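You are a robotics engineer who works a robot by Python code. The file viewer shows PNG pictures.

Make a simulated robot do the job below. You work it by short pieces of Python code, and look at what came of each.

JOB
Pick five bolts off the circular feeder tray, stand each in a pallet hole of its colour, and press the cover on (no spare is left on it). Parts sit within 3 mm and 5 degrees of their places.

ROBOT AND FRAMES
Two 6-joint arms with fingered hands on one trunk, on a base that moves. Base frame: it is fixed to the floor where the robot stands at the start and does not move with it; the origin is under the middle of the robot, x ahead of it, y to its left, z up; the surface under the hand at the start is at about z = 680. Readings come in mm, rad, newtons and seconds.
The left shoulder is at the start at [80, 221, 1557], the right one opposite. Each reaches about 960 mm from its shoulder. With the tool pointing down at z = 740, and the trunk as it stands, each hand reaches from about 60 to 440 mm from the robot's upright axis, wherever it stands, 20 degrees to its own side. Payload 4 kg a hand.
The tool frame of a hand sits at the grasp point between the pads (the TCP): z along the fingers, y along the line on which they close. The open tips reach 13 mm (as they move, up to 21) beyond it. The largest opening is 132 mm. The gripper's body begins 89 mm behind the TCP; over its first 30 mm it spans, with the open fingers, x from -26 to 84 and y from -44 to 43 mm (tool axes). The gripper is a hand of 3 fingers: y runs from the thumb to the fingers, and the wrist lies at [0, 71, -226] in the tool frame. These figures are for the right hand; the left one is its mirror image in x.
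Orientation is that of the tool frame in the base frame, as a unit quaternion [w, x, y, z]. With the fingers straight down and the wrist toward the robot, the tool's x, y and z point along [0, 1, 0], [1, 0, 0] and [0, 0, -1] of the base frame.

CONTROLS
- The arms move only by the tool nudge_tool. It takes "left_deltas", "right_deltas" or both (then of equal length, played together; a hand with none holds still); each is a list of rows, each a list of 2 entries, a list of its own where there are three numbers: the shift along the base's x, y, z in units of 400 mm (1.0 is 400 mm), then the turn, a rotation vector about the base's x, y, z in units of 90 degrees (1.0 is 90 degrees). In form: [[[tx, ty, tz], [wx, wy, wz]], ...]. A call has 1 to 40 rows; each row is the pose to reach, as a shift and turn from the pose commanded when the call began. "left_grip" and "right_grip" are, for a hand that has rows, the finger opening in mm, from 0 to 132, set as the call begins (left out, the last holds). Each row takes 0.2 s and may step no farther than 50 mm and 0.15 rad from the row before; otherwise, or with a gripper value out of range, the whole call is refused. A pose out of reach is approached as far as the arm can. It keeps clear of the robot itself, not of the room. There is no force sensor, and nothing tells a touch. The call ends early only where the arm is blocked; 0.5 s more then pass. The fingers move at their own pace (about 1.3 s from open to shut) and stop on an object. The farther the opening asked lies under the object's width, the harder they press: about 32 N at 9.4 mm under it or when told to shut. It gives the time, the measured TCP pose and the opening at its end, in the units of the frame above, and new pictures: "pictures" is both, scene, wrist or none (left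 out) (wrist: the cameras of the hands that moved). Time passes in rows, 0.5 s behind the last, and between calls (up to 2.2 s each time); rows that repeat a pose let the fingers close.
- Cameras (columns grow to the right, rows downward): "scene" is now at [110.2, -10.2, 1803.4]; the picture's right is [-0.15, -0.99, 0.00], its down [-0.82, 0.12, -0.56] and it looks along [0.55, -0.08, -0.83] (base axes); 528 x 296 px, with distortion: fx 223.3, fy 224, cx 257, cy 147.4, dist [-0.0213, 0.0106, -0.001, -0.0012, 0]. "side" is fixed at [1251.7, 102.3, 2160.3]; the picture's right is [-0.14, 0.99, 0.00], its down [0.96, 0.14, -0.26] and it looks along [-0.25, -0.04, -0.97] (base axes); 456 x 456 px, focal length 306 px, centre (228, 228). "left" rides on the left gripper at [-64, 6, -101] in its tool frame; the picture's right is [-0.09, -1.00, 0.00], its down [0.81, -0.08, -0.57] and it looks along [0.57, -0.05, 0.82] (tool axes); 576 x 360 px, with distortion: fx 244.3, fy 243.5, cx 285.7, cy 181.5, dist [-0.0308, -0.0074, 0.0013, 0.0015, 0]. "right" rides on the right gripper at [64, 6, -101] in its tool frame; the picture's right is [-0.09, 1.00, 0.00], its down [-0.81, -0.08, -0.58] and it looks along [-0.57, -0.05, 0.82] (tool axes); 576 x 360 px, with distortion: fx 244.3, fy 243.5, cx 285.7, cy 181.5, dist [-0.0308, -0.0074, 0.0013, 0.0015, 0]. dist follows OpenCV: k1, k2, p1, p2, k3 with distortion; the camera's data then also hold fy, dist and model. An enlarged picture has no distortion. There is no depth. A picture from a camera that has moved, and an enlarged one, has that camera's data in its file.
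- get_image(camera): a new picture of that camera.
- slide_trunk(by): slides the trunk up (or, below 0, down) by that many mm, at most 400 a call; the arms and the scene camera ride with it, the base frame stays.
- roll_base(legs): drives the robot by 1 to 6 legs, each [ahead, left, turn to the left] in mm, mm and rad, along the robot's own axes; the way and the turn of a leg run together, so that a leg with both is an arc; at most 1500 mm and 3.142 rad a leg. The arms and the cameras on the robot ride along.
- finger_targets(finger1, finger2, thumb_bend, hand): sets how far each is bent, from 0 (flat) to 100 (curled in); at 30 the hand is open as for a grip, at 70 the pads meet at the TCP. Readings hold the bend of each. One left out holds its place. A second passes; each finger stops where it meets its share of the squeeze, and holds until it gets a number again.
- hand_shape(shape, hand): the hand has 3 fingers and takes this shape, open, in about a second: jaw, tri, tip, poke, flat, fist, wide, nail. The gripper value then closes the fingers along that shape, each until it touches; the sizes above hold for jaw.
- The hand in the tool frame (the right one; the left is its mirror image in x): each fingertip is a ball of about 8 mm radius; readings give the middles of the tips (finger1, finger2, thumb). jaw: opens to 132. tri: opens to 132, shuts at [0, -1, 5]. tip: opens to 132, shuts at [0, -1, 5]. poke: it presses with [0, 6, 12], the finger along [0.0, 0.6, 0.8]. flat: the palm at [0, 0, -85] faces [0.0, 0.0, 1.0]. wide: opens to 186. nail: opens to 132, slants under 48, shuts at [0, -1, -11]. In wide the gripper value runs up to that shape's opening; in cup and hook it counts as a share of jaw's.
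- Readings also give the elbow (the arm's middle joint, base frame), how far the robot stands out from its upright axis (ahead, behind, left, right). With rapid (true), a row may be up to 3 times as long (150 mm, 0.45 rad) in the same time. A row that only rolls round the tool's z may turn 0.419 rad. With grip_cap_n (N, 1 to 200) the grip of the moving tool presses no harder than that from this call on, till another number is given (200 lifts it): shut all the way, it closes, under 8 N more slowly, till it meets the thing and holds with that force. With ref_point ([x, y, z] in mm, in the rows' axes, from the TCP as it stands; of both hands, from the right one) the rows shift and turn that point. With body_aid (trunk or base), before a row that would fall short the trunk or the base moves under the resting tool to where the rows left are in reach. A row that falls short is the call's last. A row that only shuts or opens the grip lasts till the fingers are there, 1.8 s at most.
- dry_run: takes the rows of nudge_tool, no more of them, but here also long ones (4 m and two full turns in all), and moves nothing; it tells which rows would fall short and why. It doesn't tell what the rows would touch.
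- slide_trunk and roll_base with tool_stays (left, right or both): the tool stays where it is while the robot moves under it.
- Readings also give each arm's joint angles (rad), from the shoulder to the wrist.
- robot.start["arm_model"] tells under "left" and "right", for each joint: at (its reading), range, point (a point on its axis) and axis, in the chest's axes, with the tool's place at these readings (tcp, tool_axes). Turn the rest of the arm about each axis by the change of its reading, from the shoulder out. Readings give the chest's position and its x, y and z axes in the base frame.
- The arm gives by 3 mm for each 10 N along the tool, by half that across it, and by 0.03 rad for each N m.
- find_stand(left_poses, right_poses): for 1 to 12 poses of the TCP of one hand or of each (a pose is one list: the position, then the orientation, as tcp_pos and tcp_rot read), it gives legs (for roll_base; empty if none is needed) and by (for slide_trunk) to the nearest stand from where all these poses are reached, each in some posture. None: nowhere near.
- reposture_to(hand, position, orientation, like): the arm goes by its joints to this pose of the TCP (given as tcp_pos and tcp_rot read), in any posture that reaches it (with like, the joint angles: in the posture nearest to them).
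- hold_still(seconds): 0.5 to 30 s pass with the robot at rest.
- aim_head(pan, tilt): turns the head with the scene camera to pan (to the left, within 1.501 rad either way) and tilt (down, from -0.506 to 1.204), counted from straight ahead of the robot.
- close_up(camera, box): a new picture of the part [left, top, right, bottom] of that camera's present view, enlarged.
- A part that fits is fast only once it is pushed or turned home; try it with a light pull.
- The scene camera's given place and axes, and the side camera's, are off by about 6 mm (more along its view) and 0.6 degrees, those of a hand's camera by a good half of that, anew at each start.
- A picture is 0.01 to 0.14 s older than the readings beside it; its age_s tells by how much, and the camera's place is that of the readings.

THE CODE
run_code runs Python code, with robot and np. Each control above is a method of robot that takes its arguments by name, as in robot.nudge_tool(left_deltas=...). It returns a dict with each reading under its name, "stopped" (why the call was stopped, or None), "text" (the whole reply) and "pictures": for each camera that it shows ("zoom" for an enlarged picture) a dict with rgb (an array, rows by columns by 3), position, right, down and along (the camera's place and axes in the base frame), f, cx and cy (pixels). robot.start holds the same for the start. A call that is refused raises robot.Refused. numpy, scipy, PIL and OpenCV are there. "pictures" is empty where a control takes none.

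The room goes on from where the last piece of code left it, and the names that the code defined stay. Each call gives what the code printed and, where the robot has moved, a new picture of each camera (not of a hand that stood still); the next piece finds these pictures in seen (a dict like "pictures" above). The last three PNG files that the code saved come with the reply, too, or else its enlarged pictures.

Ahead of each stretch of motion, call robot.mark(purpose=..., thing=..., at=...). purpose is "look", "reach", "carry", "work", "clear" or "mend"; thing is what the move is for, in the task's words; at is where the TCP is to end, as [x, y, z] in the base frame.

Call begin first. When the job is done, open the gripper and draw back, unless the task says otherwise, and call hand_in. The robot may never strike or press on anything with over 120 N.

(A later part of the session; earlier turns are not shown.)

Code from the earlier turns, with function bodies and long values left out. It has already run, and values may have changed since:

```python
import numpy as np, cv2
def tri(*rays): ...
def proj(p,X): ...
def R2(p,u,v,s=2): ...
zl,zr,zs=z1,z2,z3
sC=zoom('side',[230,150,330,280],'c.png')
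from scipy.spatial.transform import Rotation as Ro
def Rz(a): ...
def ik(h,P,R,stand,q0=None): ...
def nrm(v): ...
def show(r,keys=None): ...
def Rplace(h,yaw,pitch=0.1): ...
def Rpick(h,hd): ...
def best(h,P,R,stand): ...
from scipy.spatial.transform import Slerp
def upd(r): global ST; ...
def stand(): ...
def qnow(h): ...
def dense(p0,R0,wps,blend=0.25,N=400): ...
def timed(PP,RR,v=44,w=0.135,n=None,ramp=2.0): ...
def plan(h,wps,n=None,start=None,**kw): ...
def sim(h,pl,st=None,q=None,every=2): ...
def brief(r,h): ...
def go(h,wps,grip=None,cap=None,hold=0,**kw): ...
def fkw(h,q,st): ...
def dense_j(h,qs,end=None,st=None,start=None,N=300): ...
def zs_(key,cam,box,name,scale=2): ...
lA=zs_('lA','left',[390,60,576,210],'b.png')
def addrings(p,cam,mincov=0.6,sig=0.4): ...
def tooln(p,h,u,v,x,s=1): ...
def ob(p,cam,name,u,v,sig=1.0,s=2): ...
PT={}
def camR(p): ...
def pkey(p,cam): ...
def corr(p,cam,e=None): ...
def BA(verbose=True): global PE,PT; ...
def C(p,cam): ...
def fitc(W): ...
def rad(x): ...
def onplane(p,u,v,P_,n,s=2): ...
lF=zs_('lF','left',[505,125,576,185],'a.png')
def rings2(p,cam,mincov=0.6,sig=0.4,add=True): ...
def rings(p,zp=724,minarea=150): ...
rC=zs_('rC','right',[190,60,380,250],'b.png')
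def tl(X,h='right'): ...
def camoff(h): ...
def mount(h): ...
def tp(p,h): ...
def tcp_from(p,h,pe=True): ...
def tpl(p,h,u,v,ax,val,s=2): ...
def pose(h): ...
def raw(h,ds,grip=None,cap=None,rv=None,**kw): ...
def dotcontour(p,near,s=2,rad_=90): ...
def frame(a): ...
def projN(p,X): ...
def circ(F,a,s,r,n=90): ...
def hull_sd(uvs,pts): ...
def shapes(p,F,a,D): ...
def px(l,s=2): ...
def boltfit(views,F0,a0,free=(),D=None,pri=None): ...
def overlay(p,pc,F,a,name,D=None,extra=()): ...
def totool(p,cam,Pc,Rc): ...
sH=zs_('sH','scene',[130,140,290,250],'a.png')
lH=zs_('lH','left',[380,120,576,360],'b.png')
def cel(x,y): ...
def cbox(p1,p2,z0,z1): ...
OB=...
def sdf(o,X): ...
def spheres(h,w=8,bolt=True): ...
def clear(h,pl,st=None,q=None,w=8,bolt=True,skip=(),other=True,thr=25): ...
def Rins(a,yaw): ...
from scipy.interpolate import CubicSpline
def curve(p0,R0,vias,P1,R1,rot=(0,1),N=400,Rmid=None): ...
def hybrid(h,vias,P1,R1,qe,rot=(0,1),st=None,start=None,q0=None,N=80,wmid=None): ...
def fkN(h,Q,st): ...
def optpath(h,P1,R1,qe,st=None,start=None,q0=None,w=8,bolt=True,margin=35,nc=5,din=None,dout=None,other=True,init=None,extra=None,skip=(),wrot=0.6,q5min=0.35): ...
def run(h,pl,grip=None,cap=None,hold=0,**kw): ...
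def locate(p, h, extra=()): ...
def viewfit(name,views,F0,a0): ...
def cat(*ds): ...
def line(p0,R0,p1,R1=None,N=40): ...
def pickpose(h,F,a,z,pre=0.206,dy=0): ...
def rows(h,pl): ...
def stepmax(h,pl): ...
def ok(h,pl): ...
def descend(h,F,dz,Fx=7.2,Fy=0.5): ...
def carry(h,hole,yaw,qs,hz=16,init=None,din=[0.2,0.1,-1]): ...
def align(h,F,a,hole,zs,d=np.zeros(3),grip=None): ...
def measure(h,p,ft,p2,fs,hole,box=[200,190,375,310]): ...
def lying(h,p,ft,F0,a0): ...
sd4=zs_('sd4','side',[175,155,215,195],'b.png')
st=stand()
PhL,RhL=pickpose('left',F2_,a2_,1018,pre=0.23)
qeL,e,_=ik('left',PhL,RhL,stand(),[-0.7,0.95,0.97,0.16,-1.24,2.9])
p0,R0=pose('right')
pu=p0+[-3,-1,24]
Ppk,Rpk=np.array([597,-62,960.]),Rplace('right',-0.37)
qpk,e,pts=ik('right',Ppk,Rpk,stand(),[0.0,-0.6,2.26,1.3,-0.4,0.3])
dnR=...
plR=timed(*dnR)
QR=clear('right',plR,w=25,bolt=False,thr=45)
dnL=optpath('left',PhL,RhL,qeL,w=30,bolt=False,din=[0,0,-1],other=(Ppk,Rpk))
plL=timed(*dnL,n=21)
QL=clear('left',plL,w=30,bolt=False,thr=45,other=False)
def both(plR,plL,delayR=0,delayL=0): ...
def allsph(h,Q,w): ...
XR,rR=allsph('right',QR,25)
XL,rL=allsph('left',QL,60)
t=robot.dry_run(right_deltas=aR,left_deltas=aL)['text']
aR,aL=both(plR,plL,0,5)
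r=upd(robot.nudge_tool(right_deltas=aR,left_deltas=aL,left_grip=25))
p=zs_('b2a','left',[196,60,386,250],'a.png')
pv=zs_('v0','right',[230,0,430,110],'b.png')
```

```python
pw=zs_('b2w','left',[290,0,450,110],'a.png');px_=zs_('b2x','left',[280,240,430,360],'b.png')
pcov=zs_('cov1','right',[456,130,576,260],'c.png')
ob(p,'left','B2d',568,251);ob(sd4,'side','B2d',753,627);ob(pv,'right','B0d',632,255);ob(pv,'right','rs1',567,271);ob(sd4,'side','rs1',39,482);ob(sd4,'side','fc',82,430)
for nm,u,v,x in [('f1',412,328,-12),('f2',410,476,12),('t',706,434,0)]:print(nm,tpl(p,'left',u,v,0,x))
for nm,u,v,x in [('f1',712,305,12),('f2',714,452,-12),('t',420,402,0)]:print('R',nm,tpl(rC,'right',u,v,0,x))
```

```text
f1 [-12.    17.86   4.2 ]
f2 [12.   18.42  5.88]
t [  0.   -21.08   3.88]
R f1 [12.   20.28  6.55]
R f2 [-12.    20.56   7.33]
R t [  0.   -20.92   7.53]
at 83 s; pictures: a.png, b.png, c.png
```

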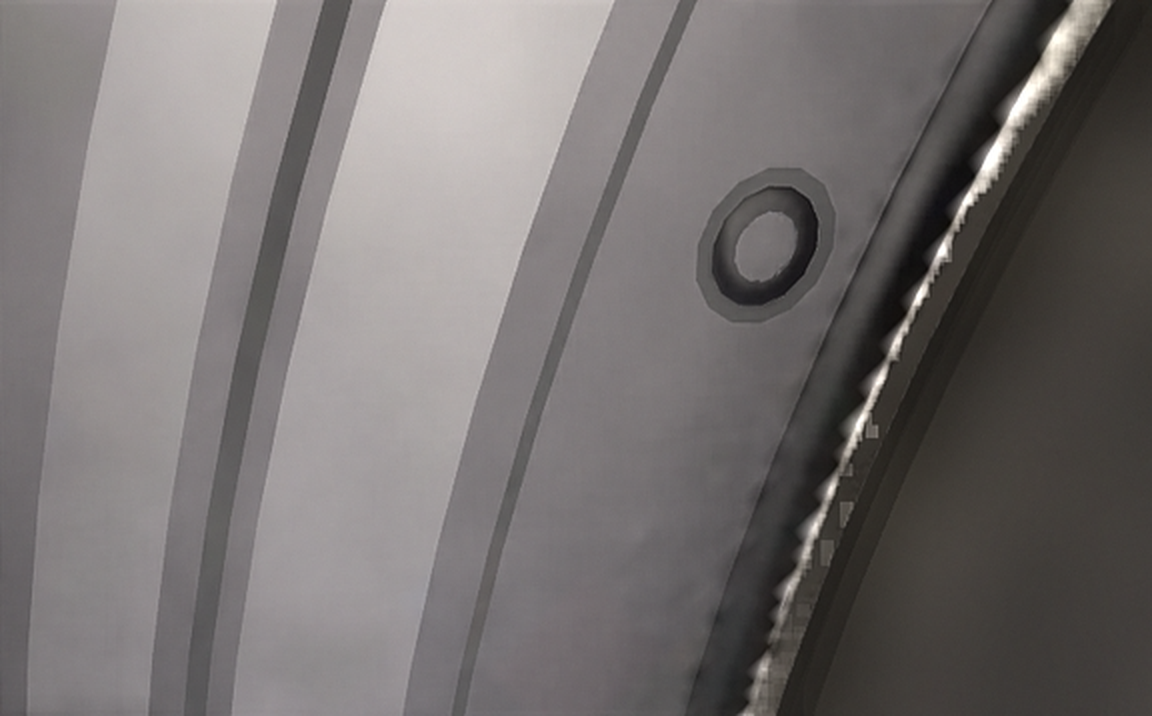

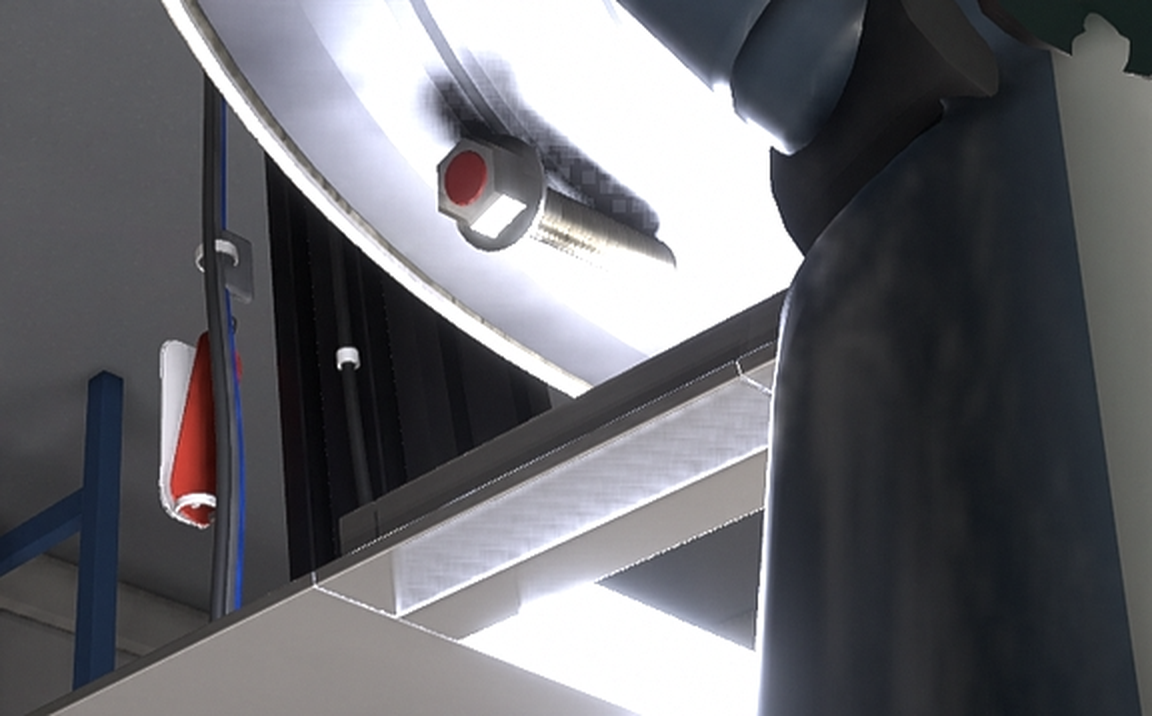

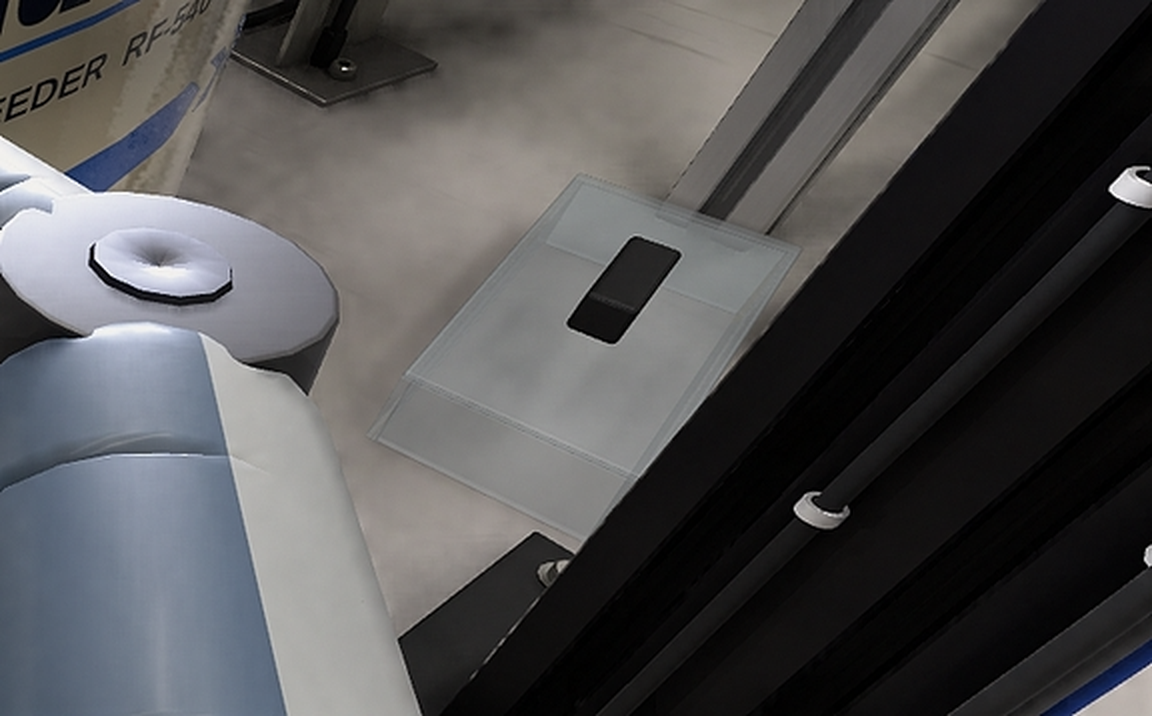

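```python
ob(pw,'left','rs2',765,246,1.5);ob(px_,'left','B0d',464,179)
ob(px_,'left','barN',340,516,1.5);ob(lA,'left','barN',1105,645,1.5);ob(lF,'left','barF',582,414,1.5);ob(lA,'left','barF',838,481,1.5);ob(pv,'right','barF',570,33,1.5)
BA('Bbrf')
print('barN in v0',proj(corr(pv,'right'),PT['barN'])*2)
for nm,u,v,x in [('f1',412,328,-12),('f2',410,476,12),('t',706,434,0)]:print(nm,tpl(p,'left',u,v,0,x))
for nm,u,v,x in [('f1',712,305,12),('f2',714,452,-12),('t',420,402,0)]:print('R',nm,tpl(rC,'right',u,v,0,x))
ft=dict(dot=dotcontour(p,(568,251))[::5],fl=px([(516,300),(631,288),(575,334)]),sh=px([(553,340),(605,335),(577,490),(621,485),(601,505)]))
F,a=lying('left',p,ft,[-6,0,28],[-1,.2,-.1]);print(pose('left')[0])
```

```text
rms 0.42 bad []
side [ 1.74 -0.28  6.61  1.87  5.98  5.83] +- [2.2 2.7 1.9 2.  1.6 1.6]
scene [ 2.99  2.42 11.81  1.57 -1.36 13.97] +- [2.4 2.5 1.4 2.5 2.3 1.3]
left [ 0.12 -2.62  5.25 -0.25 -1.34 -0.16] +- [0.6 0.7 0.6 1.7 1.5 1.2]
right [ 2.04 -0.22  0.02  0.43 -2.19 -5.51] +- [0.4 0.4 0.6 1.6 1.3 1.4]
B0d [ 705.7 -163.   988.2] [0.5 0.4 0.5]
B12 [732.1 -80.7 983.8] [0.5 0.4 0.7]
B2d [760.5 -40.7 988. ] [0.4 0.4 0.7]
B3d [803.4 -34.8 986.5] [0.6 0.5 1. ]
B3t [832.    1.3 983.5] [0.5 0.4 0.8]
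B4d [872.6  -1.1 987.6] [0.8 0.4 1.2]
B4t [918.   11.1 982.8] [0.6 0.4 0.8]
barF [ 749.9 -176.8 1011.9] [1.2 1.1 0.6]
barN [ 658.9 -189.7 1011.9] [0.7 1.  0.8]
bs1 [ 728.5 -210.7 1313.8] [1.1 0.9 1.2]
bs4 [ 740.4 -291.7 1314. ] [1.1 0.9 1.2]
fc [ 756.6 -157.5 1028.2] [0.5 0.4 0.6]
fs1 [ 754.4 -181.9 1033.4] [0.8 0.8 0.9]
fs2 [ 766.6 -282.5 1033.2] [0.9 0.9 0.9]
rs1 [ 746.3 -174.9  979.1] [0.5 0.4 0.6]
rs2 [828.3 -45.6 979.1] [0.4 0.3 0.7]
rs3 [976.7 -12.1 979.7] [0.8 0.4 0.9]
barN in v0 [1065.83   32.54]
f1 [-12.    18.83   3.18]
f2 [12.   19.47  5.64]
t [  0.   -19.26   3.37]
R f1 [12.   20.04  6.23]
R f2 [-12.    20.38   7.51]
R t [  0.   -20.58   7.49]
tool [-6.48 -1.65 26.84] [-0.97  0.21 -0.13] 0.15 world [756.94 -46.42 989.73] [0.57 0.81 0.13]
tool [-6.23 -1.69 27.34] [-0.97  0.21 -0.11] 0.22 world [756.78 -46.61 989.22] [0.57 0.82 0.12]
[ 750.98  -49.67 1016.54]
at 83 s; pictures: none, as the robot has not moved
```

```python
def lying(h,p,ft,F0,a0):
    F,a,D,e=boltfit([(tp(p,h),ft)],np.array(F0,float),nrm(a0));Pc,Rc=tcp_from(p,h,False);print('tool',F,a,round(e,2),'world',Pc+Rc@F,Rc@a)
    F2,a2,D,e=boltfit([(tp(p,h),ft)],F,a,pri=lambda F,a,d:np.r_[((Pc+Rc@F)[2]-987.9)*1.2,((Rc@a)[2]-0.11)*100]);print('tool',F2,a2,round(e,2),'world',Pc+Rc@F2,Rc@a2)
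    return F2,a2
r=descend('left',np.array([-6.0,-1.7,27.8]),23.0,Fx=6.0,Fy=0.0)
p=zs_('b2b','left',[216,100,366,240],'a.png')
pv=zs_('v1','right',[140,0,280,85],'b.png')
```

```text
stopped None t 83.9
left [752.8, -53.1, 995.0] [0.002, -0.363, 0.932, 0.001] w 26.5 [[-11.7, 19.8, 4.6], [12.2, 19.9, 4.9], [-0.5, -20.9, 4.1]] [63.0, 63.0, 62.0] q [-0.696, 0.944, 0.0, 0.997, 0.168, -1.262, 2.892]
base [94.7, 128.3, 0.122] chest [98.3, 125.8, 1321.2]
camtcp [753.34 -50.86 994.18]
at 84 s; pictures: scene, left, side, a.png, b.png
```

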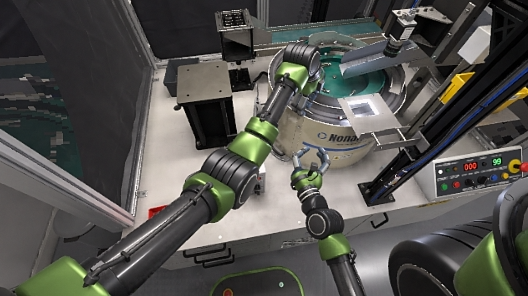

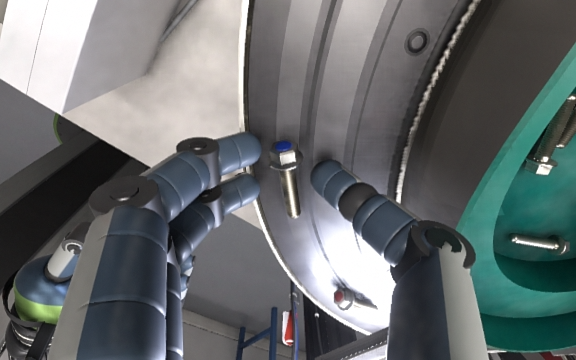

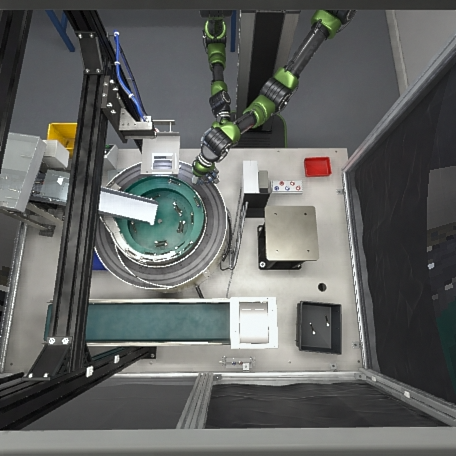

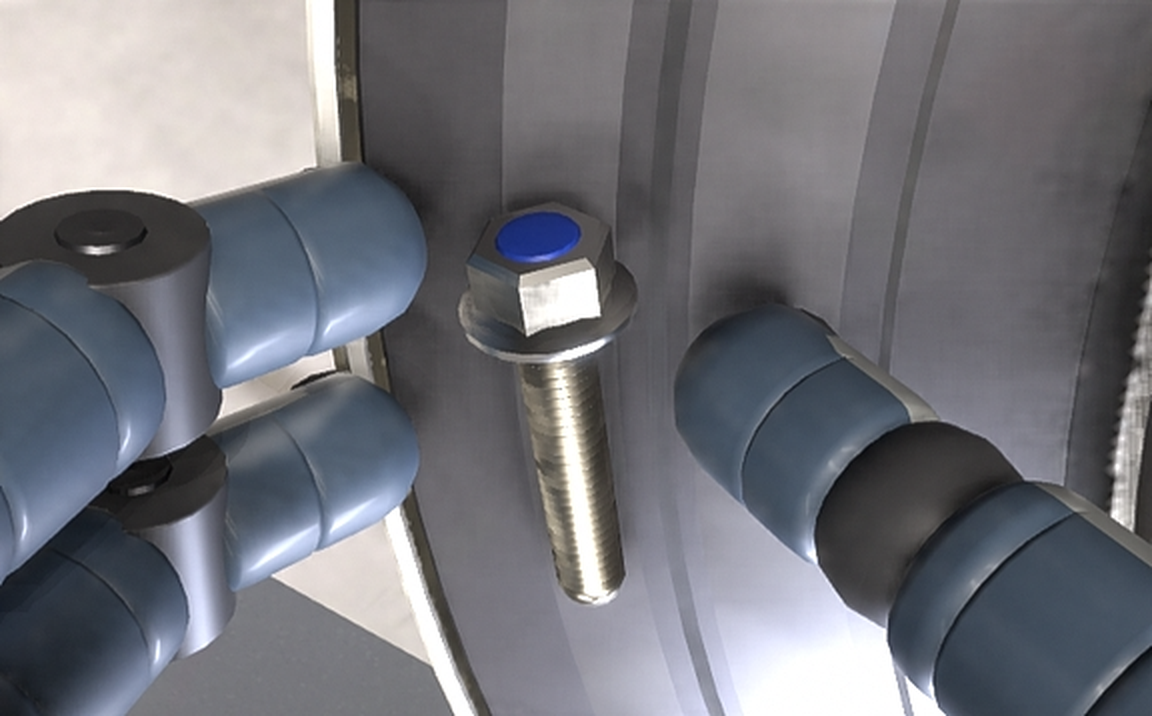

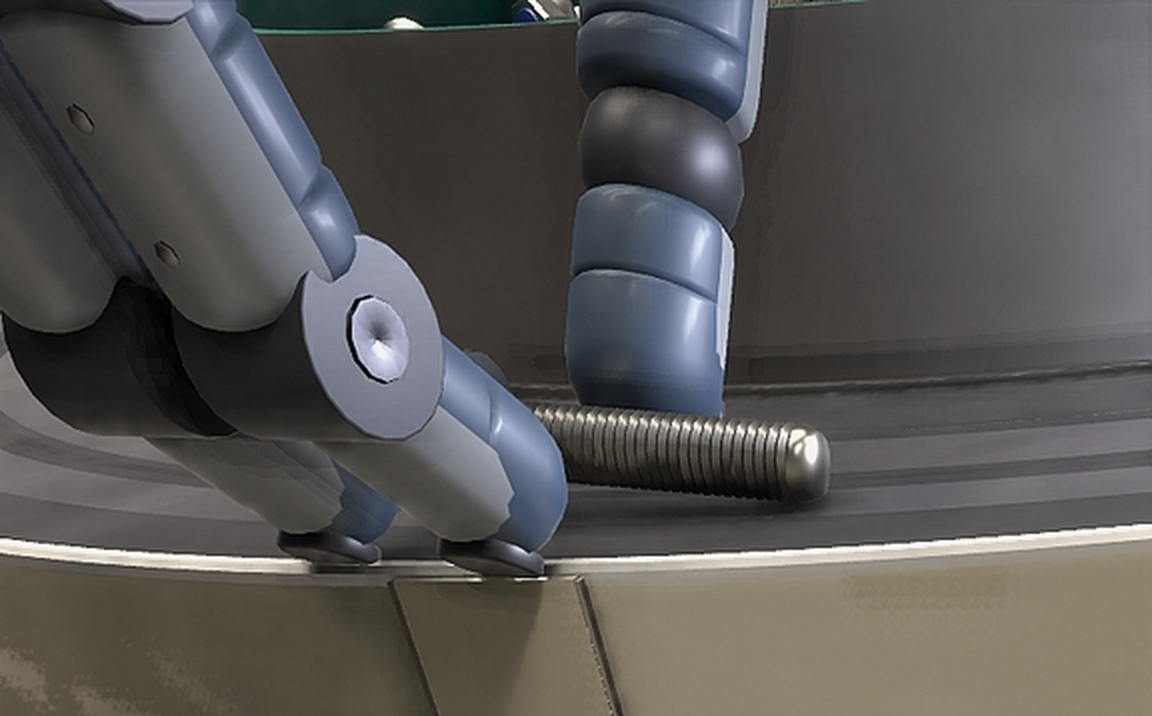

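```python
ft=dict(dot=dotcontour(p,(538,237))[::5],fl=px([(458,315),(637,295),(550,363)]),sh=px([(520,370),(600,365),(557,580),(626,572),(593,605)]))
F,a=lying('left',p,ft,[-6,0,6],[-1,.2,-.1])
r=raw('left',[[0,0,0]]*5,grip=0,cap=5)
if 4<r['left_grip_width']<10.5:
    robot.mark(purpose='carry',thing='blue bolt',at=[622,272,738])
    r=raw('left',[[0,0,5],[0,0,13],[0,0,24],[0,0,34],[0,0,38]])
p=zs_('b2d','left',[236,125,346,230],'b.png')
```

```text
tool [-4.9   0.73  6.18] [-0.97  0.22 -0.11] 0.18 world [756.46 -46.99 988.02] [0.57 0.82 0.11]
tool [-4.84  0.72  6.28] [-0.97  0.22 -0.11] 0.18 world [756.41 -47.04 987.91] [0.57 0.82 0.11]
stopped None t 85.6
left [752.5, -53.2, 994.9] [0.002, -0.363, 0.932, 0.001] w 8.5 [[-11.5, 12.0, 4.4], [11.6, 7.4, 4.0], [-0.6, -14.6, 3.9]] [67.0, 71.0, 66.0] q [-0.696, 0.942, 0.0, 0.998, 0.168, -1.26, 2.892]
base [94.7, 128.3, 0.122] chest [98.1, 125.8, 1321.2]
camtcp [753.11 -50.92 994.18]
stopped None t 87.0
left [751.9, -53.1, 1031.5] [0.002, -0.363, 0.932, 0.001] w 8.3 [[-11.5, 12.0, 4.4], [11.6, 7.4, 4.0], [0.0, -12.7, 4.1]] [68.0, 71.0, 67.0] q [-0.696, 0.981, 0.0, 1.033, 0.164, -1.332, 2.904]
base [94.7, 128.3, 0.122] chest [98.3, 125.8, 1321.2]
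camtcp [ 751.31  -50.87 1032.28]
at 87 s; pictures: scene, left, side, b.png
```

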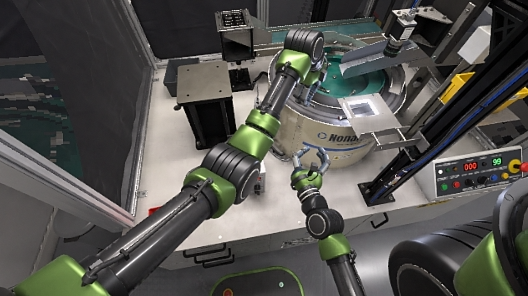

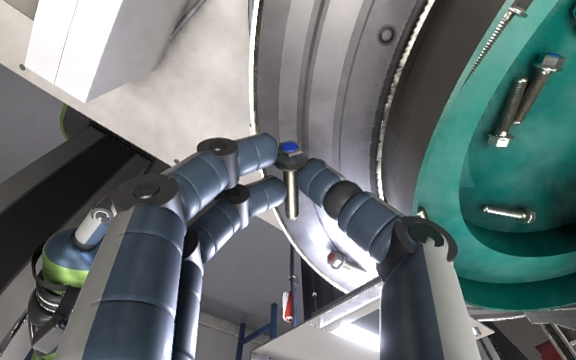

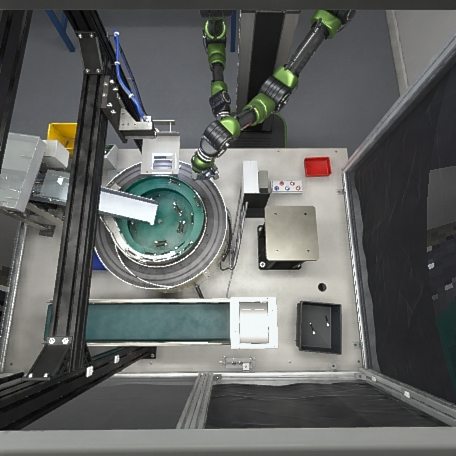

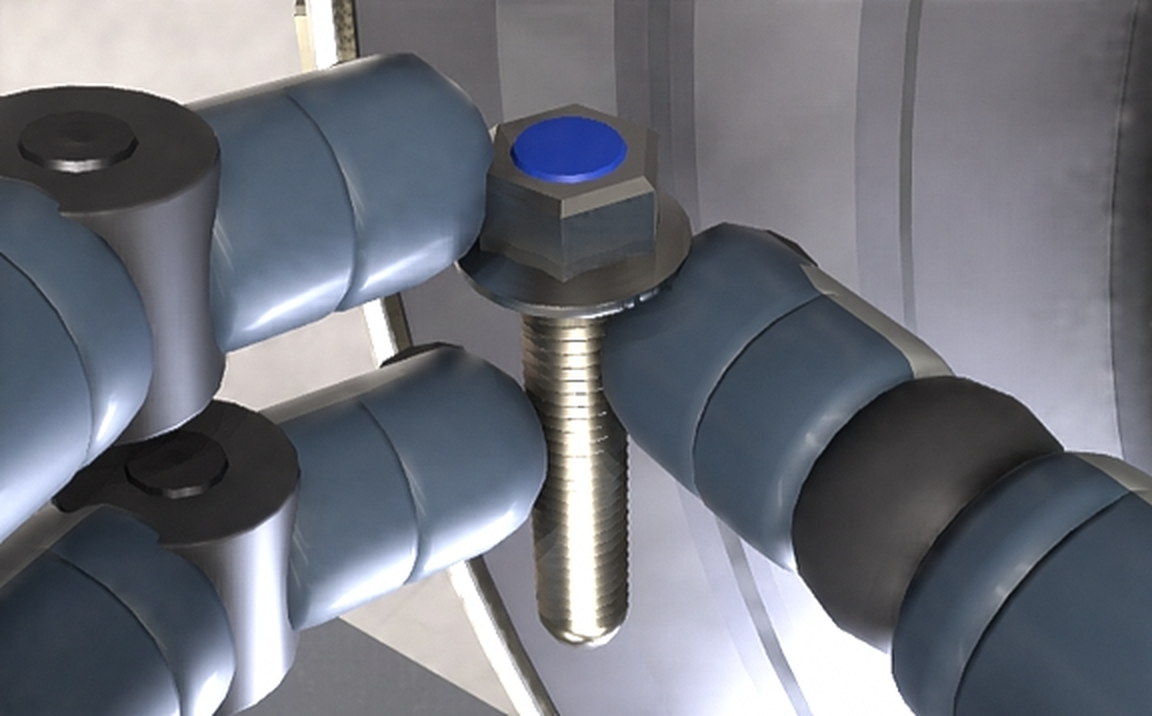

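```python
ft=dict(dot=dotcontour(p,(569,148))[::8],fl=px([(458,262),(692,232),(570,317),(500,303),(655,297)]),sh=px([(524,325),(533,520),(537,610),(629,450),(628,608),(585,646)]))
Fb,ab,D,e=boltfit([(tp(p,'left'),ft)],np.array([-6,0,6.]),nrm([-1,.15,-.1]));print('tool',Fb,ab,e)
zlc=corr(zl,'left');sHc=corr(sH,'scene');lHc=corr(lH,'left');sCc=corr(sC,'side')
print('grey front-left top',tri(R2(sCc,371,146),R2(zlc,515,92)),tri(R2(sHc,652,144),R2(zlc,515,92)))
print('cable',tri(R2(sHc,667,203),R2(lHc,1098,470)),tri(R2(sHc,678,243),R2(lHc,895,560)))
for yaw in (0.0,0.1,0.2):
    Ri=Rins(ab,yaw);Pin=PT['H1']+[0,0,-11]-Ri@(Fb-40*ab)
    q,e,pts=ik('left',Pin,Ri,stand(),[0,0,1.3,1.6,-1,-0.3]);print(yaw,Pin,q,round(e,1),pts[2],pts[4])
    clear('left',(np.array([Pin]),Ro.from_matrix([Ri])),q=q,w=25,bolt=False)
    print((spheres('left',25,False)[10:15,:3]@Ri.T+Pin).round(0).tolist())
```

```text
tool [-4.23 -1.68  6.78] [-0.99  0.13 -0.1 ] 0.2830752152554636
grey front-left top (array([607.87, 207.68, 852.28]), [0.22, 0.22]) (array([607.94, 207.52, 852.01]), [0.02, 0.02])
cable (array([591.16, 201.84, 800.46]), [1.69, 1.69]) (array([596.12, 200.51, 717.89]), [0.44, 0.44])
0.0 [622.22 275.35 739.84] [-0.17 -0.22  1.36  1.87 -0.68 -0.53] 0.0 [103.49 360.77 947.32] [398.51 345.52 770.81]
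rows 1 ikerr 0.0 maxdq 0 qend [-0.17 -0.22  1.36  1.87 -0.68 -0.53]
{'table': (21.6, 0, 18), 'grey': (1.0, 0, 13), 'pallet': (5.1, 0, 5), 'h3': (-0.7, 0, 6), 'h4': (6.3, 0, 8)}
[[626.0, 254.0, 737.0], [610.0, 241.0, 737.0], [593.0, 233.0, 737.0], [577.0, 226.0, 738.0], [552.0, 243.0, 743.0]]
0.1 [622.03 274.63 739.84] [-0.27 -0.23  1.37  2.06 -0.51 -0.65] 0.0 [100.49 365.56 947.74] [392.43 322.11 770.8 ]
rows 1 ikerr 0.0 maxdq 0 qend [-0.27 -0.23  1.37  2.06 -0.51 -0.65]
{'table': (21.6, 0, 18), 'grey': (-4.8, 0, 13), 'pallet': (5.1, 0, 5), 'h3': (3.5, 0, 6), 'h4': (13.5, 0, 8)}
[[628.0, 254.0, 737.0], [613.0, 239.0, 737.0], [597.0, 230.0, 737.0], [582.0, 221.0, 738.0], [556.0, 235.0, 743.0]]
0.2 [621.92 273.89 739.84] [-0.37 -0.23  1.36  2.37 -0.37 -0.91] 0.0 [102.35 369.94 947.63] [388.72 298.2  770.8 ]
rows 1 ikerr 0.0 maxdq 0 qend [-0.37 -0.23  1.36  2.37 -0.37 -0.91]
{'table': (21.6, 0, 18), 'grey': (-10.0, 0, 13), 'pallet': (5.1, 0, 5), 'h3': (7.9, 0, 6), 'h4': (19.8, 0, 7)}
[[630.0, 254.0, 737.0], [617.0, 238.0, 737.0], [602.0, 227.0, 737.0], [587.0, 216.0, 738.0], [560.0, 228.0, 743.0]]
at 87 s; pictures: none, as the robot has not moved
```

```python
print(cel(607.9,207.6))
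OB['grey']=('b',np.array([628,50,680]),np.array([760,120,855]));OB['gplate']=('b',np.array([742,-10,680]),np.array([765,132,882]))
OB['cable']=('c',np.array([591,199]),7,808);OB['gconn']=('b',np.array([610,70,700]),np.array([630,112,815]))
OB['white']=('b',np.array([560,-5,680]),np.array([760,72,880]));OB['pallet']=cbox((586,248),(626,403),680,715.5)
pl,Ppre=carry('left','H1',0.1,[-0.27,-0.23,1.5,1.9,-0.5,-0.5],hz=16,din=[0.15,-0.1,-1])
print(stepmax('left',pl));ok('left',pl)
```

```text
(np.float64(631.2808367543211), np.float64(118.84727656435507))
[622.03 274.63 766.84] [-0.27 -0.27  1.49  1.92 -0.48 -0.49] 5.067450543746228e-13 [-0.27 -0.23  1.36  2.07 -0.51 -0.66] 4.934255265309457e-13
[[ 750.  -43. 1033.]
 [ 741.   13. 1026.]
 [ 730.   72. 1005.]
 [ 714.  133.  977.]
 [ 689.  195.  948.]
 [ 657.  257.  910.]
 [ 622.  294.  849.]
 [ 620.  279.  777.]]
rows 16 ikerr 0.0 maxdq [0.09 0.12 0.19 0.24 0.12 0.39] qend [-0.27 -0.27  1.49  1.92 -0.48 -0.49]
{'white': (38.2, 8, 23), 'grey': (14.6, 15, 13), 'pallet': (14.9, 15, 23), 'feeder': (34.7, 2, 23), 'bowl': (42.1, 0, 11), 'h3': (21.2, 15, 6), 'h4': (29.0, 15, 8), 'cable': (6.5, 15, 13), 'gconn': (13.7, 15, 13)}
rows 1 ikerr 0.0 maxdq 0 qend [-0.27 -0.23  1.36  2.06 -0.51 -0.66]
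{'table': (20.6, 0, 18), 'grey': (12.1, 0, 12), 'pallet': (5.6, 0, 5), 'h3': (3.5, 0, 6), 'h4': (13.4, 0, 8), 'cable': (3.6, 0, 13), 'gconn': (10.8, 0, 13)}
[41.93  0.14]
every row is in reach
at 87 s; pictures: scene, side
```

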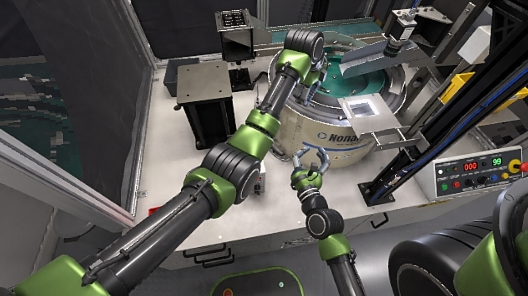

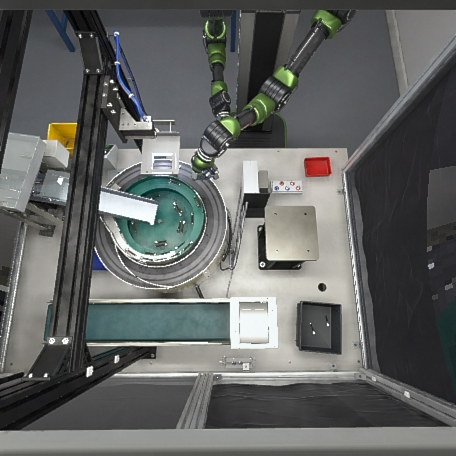

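```python
def retime(h,pl,n,ramp=3):
    p0,R0=pose(h);P=np.r_[[p0],pl[0]];RR=Ro.concatenate([Ro.from_matrix([R0]),pl[1]]);t=np.arange(len(P));u=np.linspace(0,t[-1],300)
    return timed(CubicSpline(t,P)(u),Slerp(t,RR)(u),n=n,ramp=ramp)
pl=retime('left',pl,22)
if ok('left',pl):
    r=run('left',pl)
    p=zs_('m1','left',[216,125,356,275],'a.png');p2=zs_('m1s','side',[262,162,298,198],'b.png')
```

```text
every row is in reach
stopped None t 92.4
left [622.9, 273.8, 765.8] [0.665, 0.011, 0.742, 0.079] w 8.2 [[-11.5, 12.0, 4.4], [12.2, 6.4, 3.8], [-0.8, -13.3, 3.0]] [68.0, 71.0, 67.0] q [-0.271, -0.265, 0.0, 1.492, 1.899, -0.471, -0.48]
base [94.7, 128.3, 0.122] chest [98.1, 128.4, 1321.5]
camtcp [622.95 275.05 767.12] target [622.03 274.63 766.84]
at 92 s; pictures: scene, left, side, a.png, b.png
```

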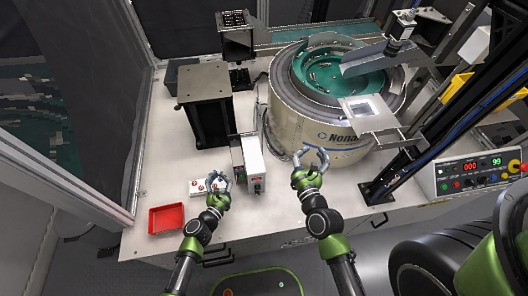

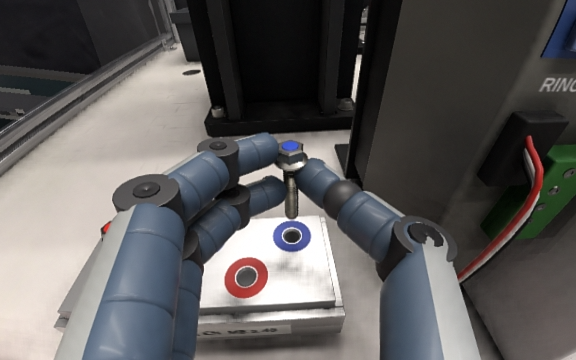

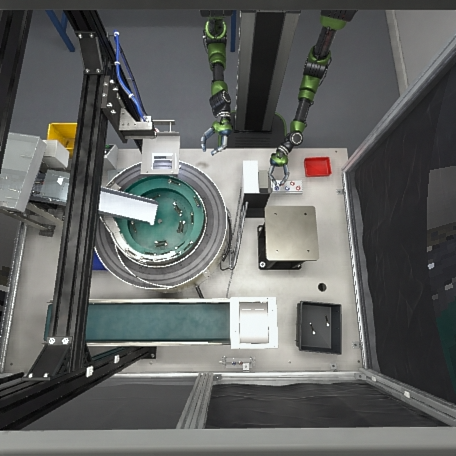

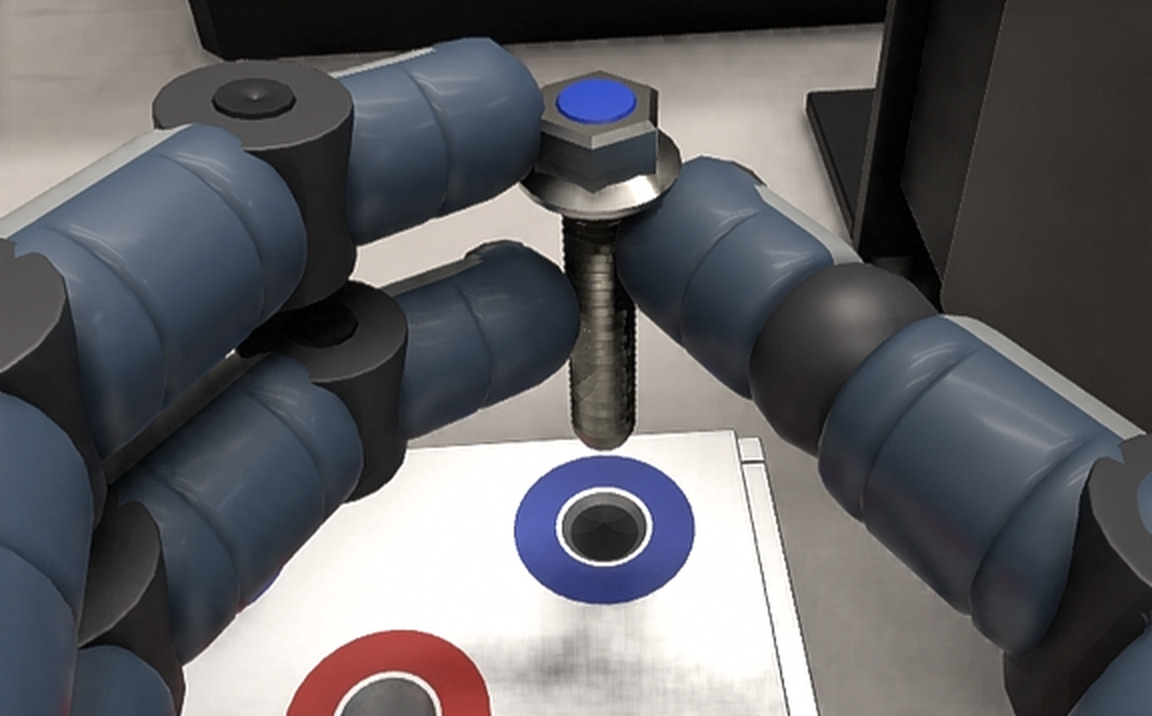

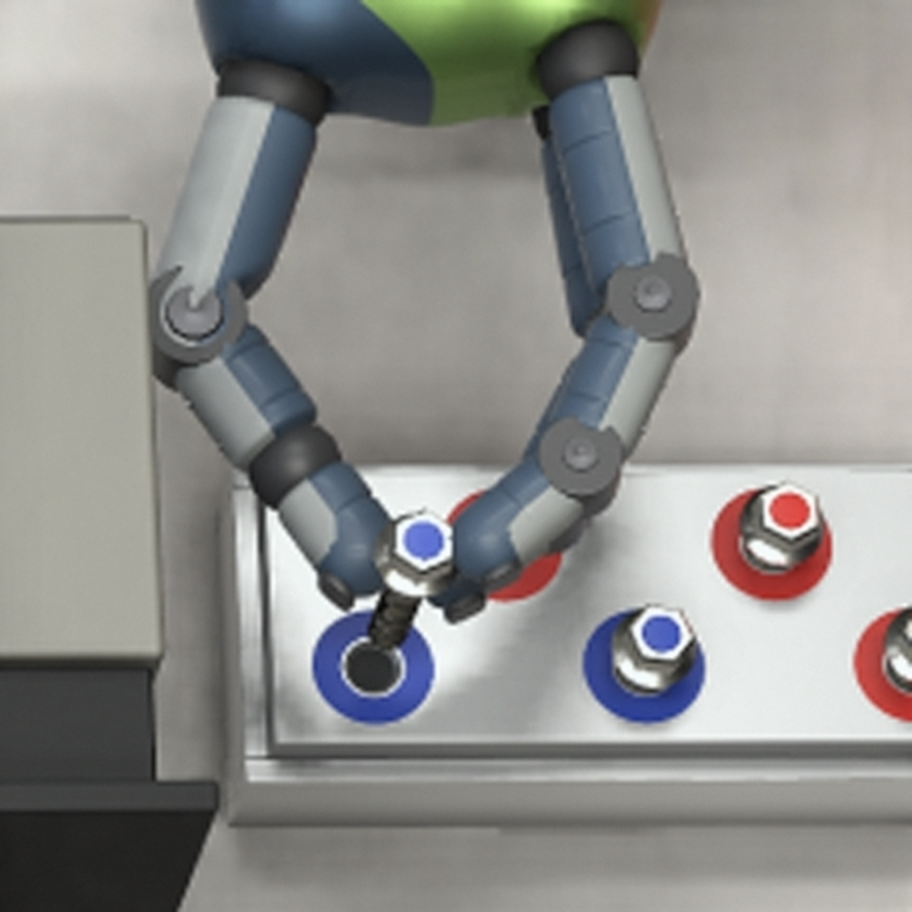

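```python
ft=dict(dot=dotcontour(p,(595,101))[::6],fl=px([(519,180),(682,160),(600,221)]),sh=px([(563,230),(570,370),(572,425),(637,320),(636,422),(604,451)]))
fs=dict(dot=dotcontour(p2,(423,540))[::10],sh=px([(378,600),(368,630),(417,610),(407,638),(385,651)]))
F,a,d=measure('left',p,ft,p2,fs,'H1',box=[210,205,330,305])
if np.linalg.norm((F-40*a-PT['H1'])[:2])<5:
    r=align('left',F,a,PT['H1'],[(11,0.7),(5,1),(2.5,1)],d)
    p=zs_('m2','left',[231,130,341,255],'a.png');p2=zs_('m2s','side',[262,162,298,198],'b.png')
```

```text
ring 1 [-1.32  1.06] 11.79 1.0
ring 2 [-1.04  0.78] 11.91 1.0
ring 1 [-1.43  1.  ] 11.84 1.0
tip-hole [ 1.45 -0.31 16.94] axis [ 0.74 -0.83 99.99] tool [-4.9  -1.64  6.25] [-0.99  0.12 -0.1 ] 0.25
tip-hole [ 0.97 -0.31 17.43] axis [  0.3   -0.91 100.  ] tool [-5.3  -1.55  5.55] [-0.99  0.12 -0.1 ] 0.4
stopped None t 93.3
left [623.1, 273.2, 752.2] [0.665, 0.008, 0.743, 0.075] w 8.1 [[-11.5, 12.0, 4.4], [11.9, 6.5, 4.7], [-0.8, -13.3, 3.0]] [68.0, 71.0, 67.0] q [-0.271, -0.248, 0.0, 1.429, 1.988, -0.492, -0.571]
base [94.7, 128.3, 0.122] chest [98.2, 128.4, 1321.5]
camtcp [622.06 274.1  751.83]
at 93 s; pictures: scene, left, side, a.png, b.png
```

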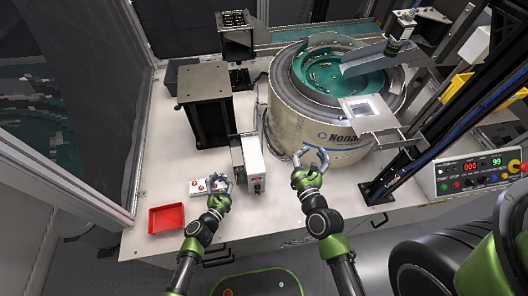

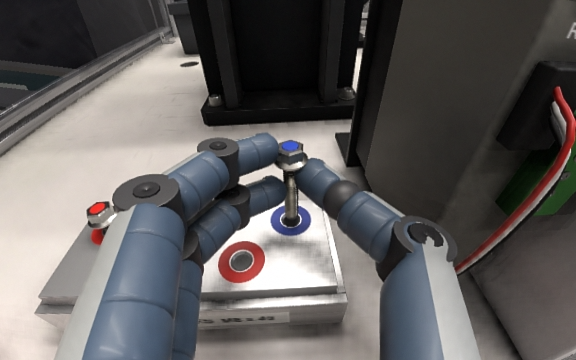

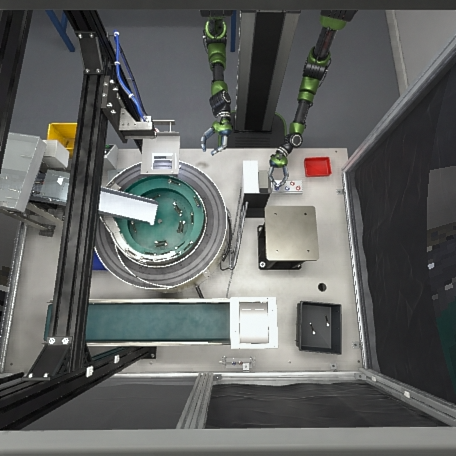

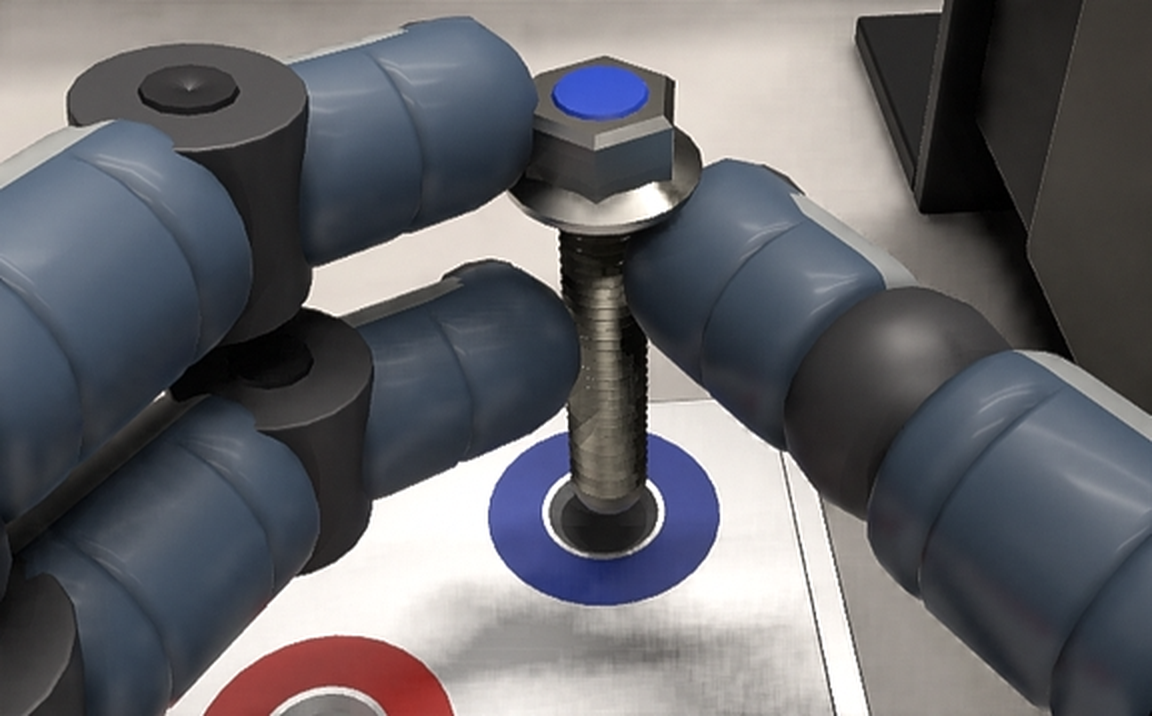

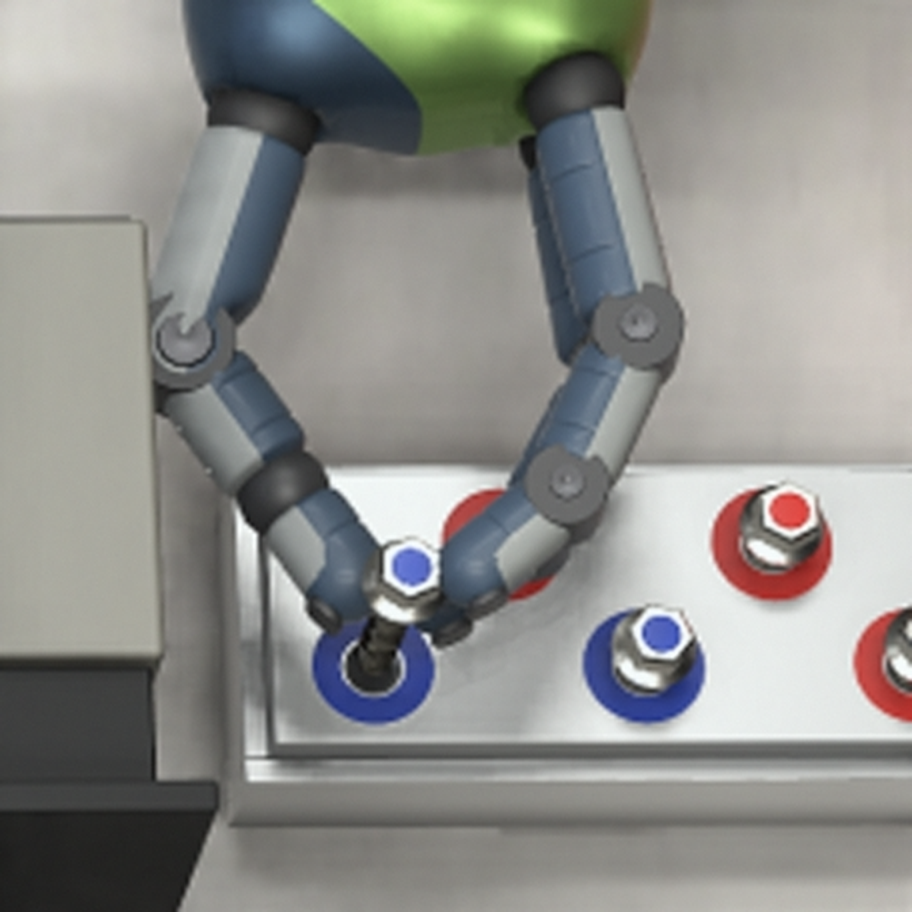

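```python
ft=dict(dot=dotcontour(p,(600,92))[::6],fl=px([(508,190),(702,165),(605,236)]),sh=px([(559,245),(567,410),(571,480),(648,360),(646,480),(610,513)]))
fs=dict(dot=dotcontour(p2,(411,568))[::10],sh=px([(366,628),(356,657),(404,637),(395,665),(373,679)]))
F,a,d=measure('left',p,ft,p2,fs,'H1',box=[210,190,330,295])
off=F-40*a-PT['H1']
if np.linalg.norm(off[:2])<1.9:
    c=-off*[0.75,0.75,0];dz=off[2]+11
    r=raw('left',[c+[0,0,-1.5],c+[0,0,-dz*.42],c+[0,0,-dz*.75],c+[0,0,-dz]])
    p=zs_('m3','left',[231,130,341,255],'a.png')
```

```text
ring 1 [-2.06  0.06] 11.74 0.92
ring 2 [-1.55 -0.36] 11.83 1.0
ring 1 [-2.12  0.06] 11.75 0.92
tip-hole [ 1.39 -0.38  1.44] axis [ 1.   -0.26 99.99] tool [-4.71 -1.65  6.57] [-0.99  0.12 -0.09] 0.26
tip-hole [ 0.53 -0.41  2.52] axis [ -0.52  -0.5  100.  ] tool [-5.62 -1.52  4.98] [-0.99  0.12 -0.11] 0.42
stopped None t 94.6
left [622.2, 272.0, 738.3] [0.665, 0.008, 0.743, 0.075] w 8.2 [[-11.5, 12.0, 4.4], [11.9, 6.5, 4.7], [-0.8, -13.3, 3.0]] [68.0, 71.0, 67.0] q [-0.276, -0.23, 0.0, 1.368, 2.065, -0.508, -0.656]
base [94.7, 128.3, 0.122] chest [98.2, 128.5, 1321.5]
camtcp [622.27 273.43 738.  ]
at 95 s; pictures: scene, left, side, a.png
```

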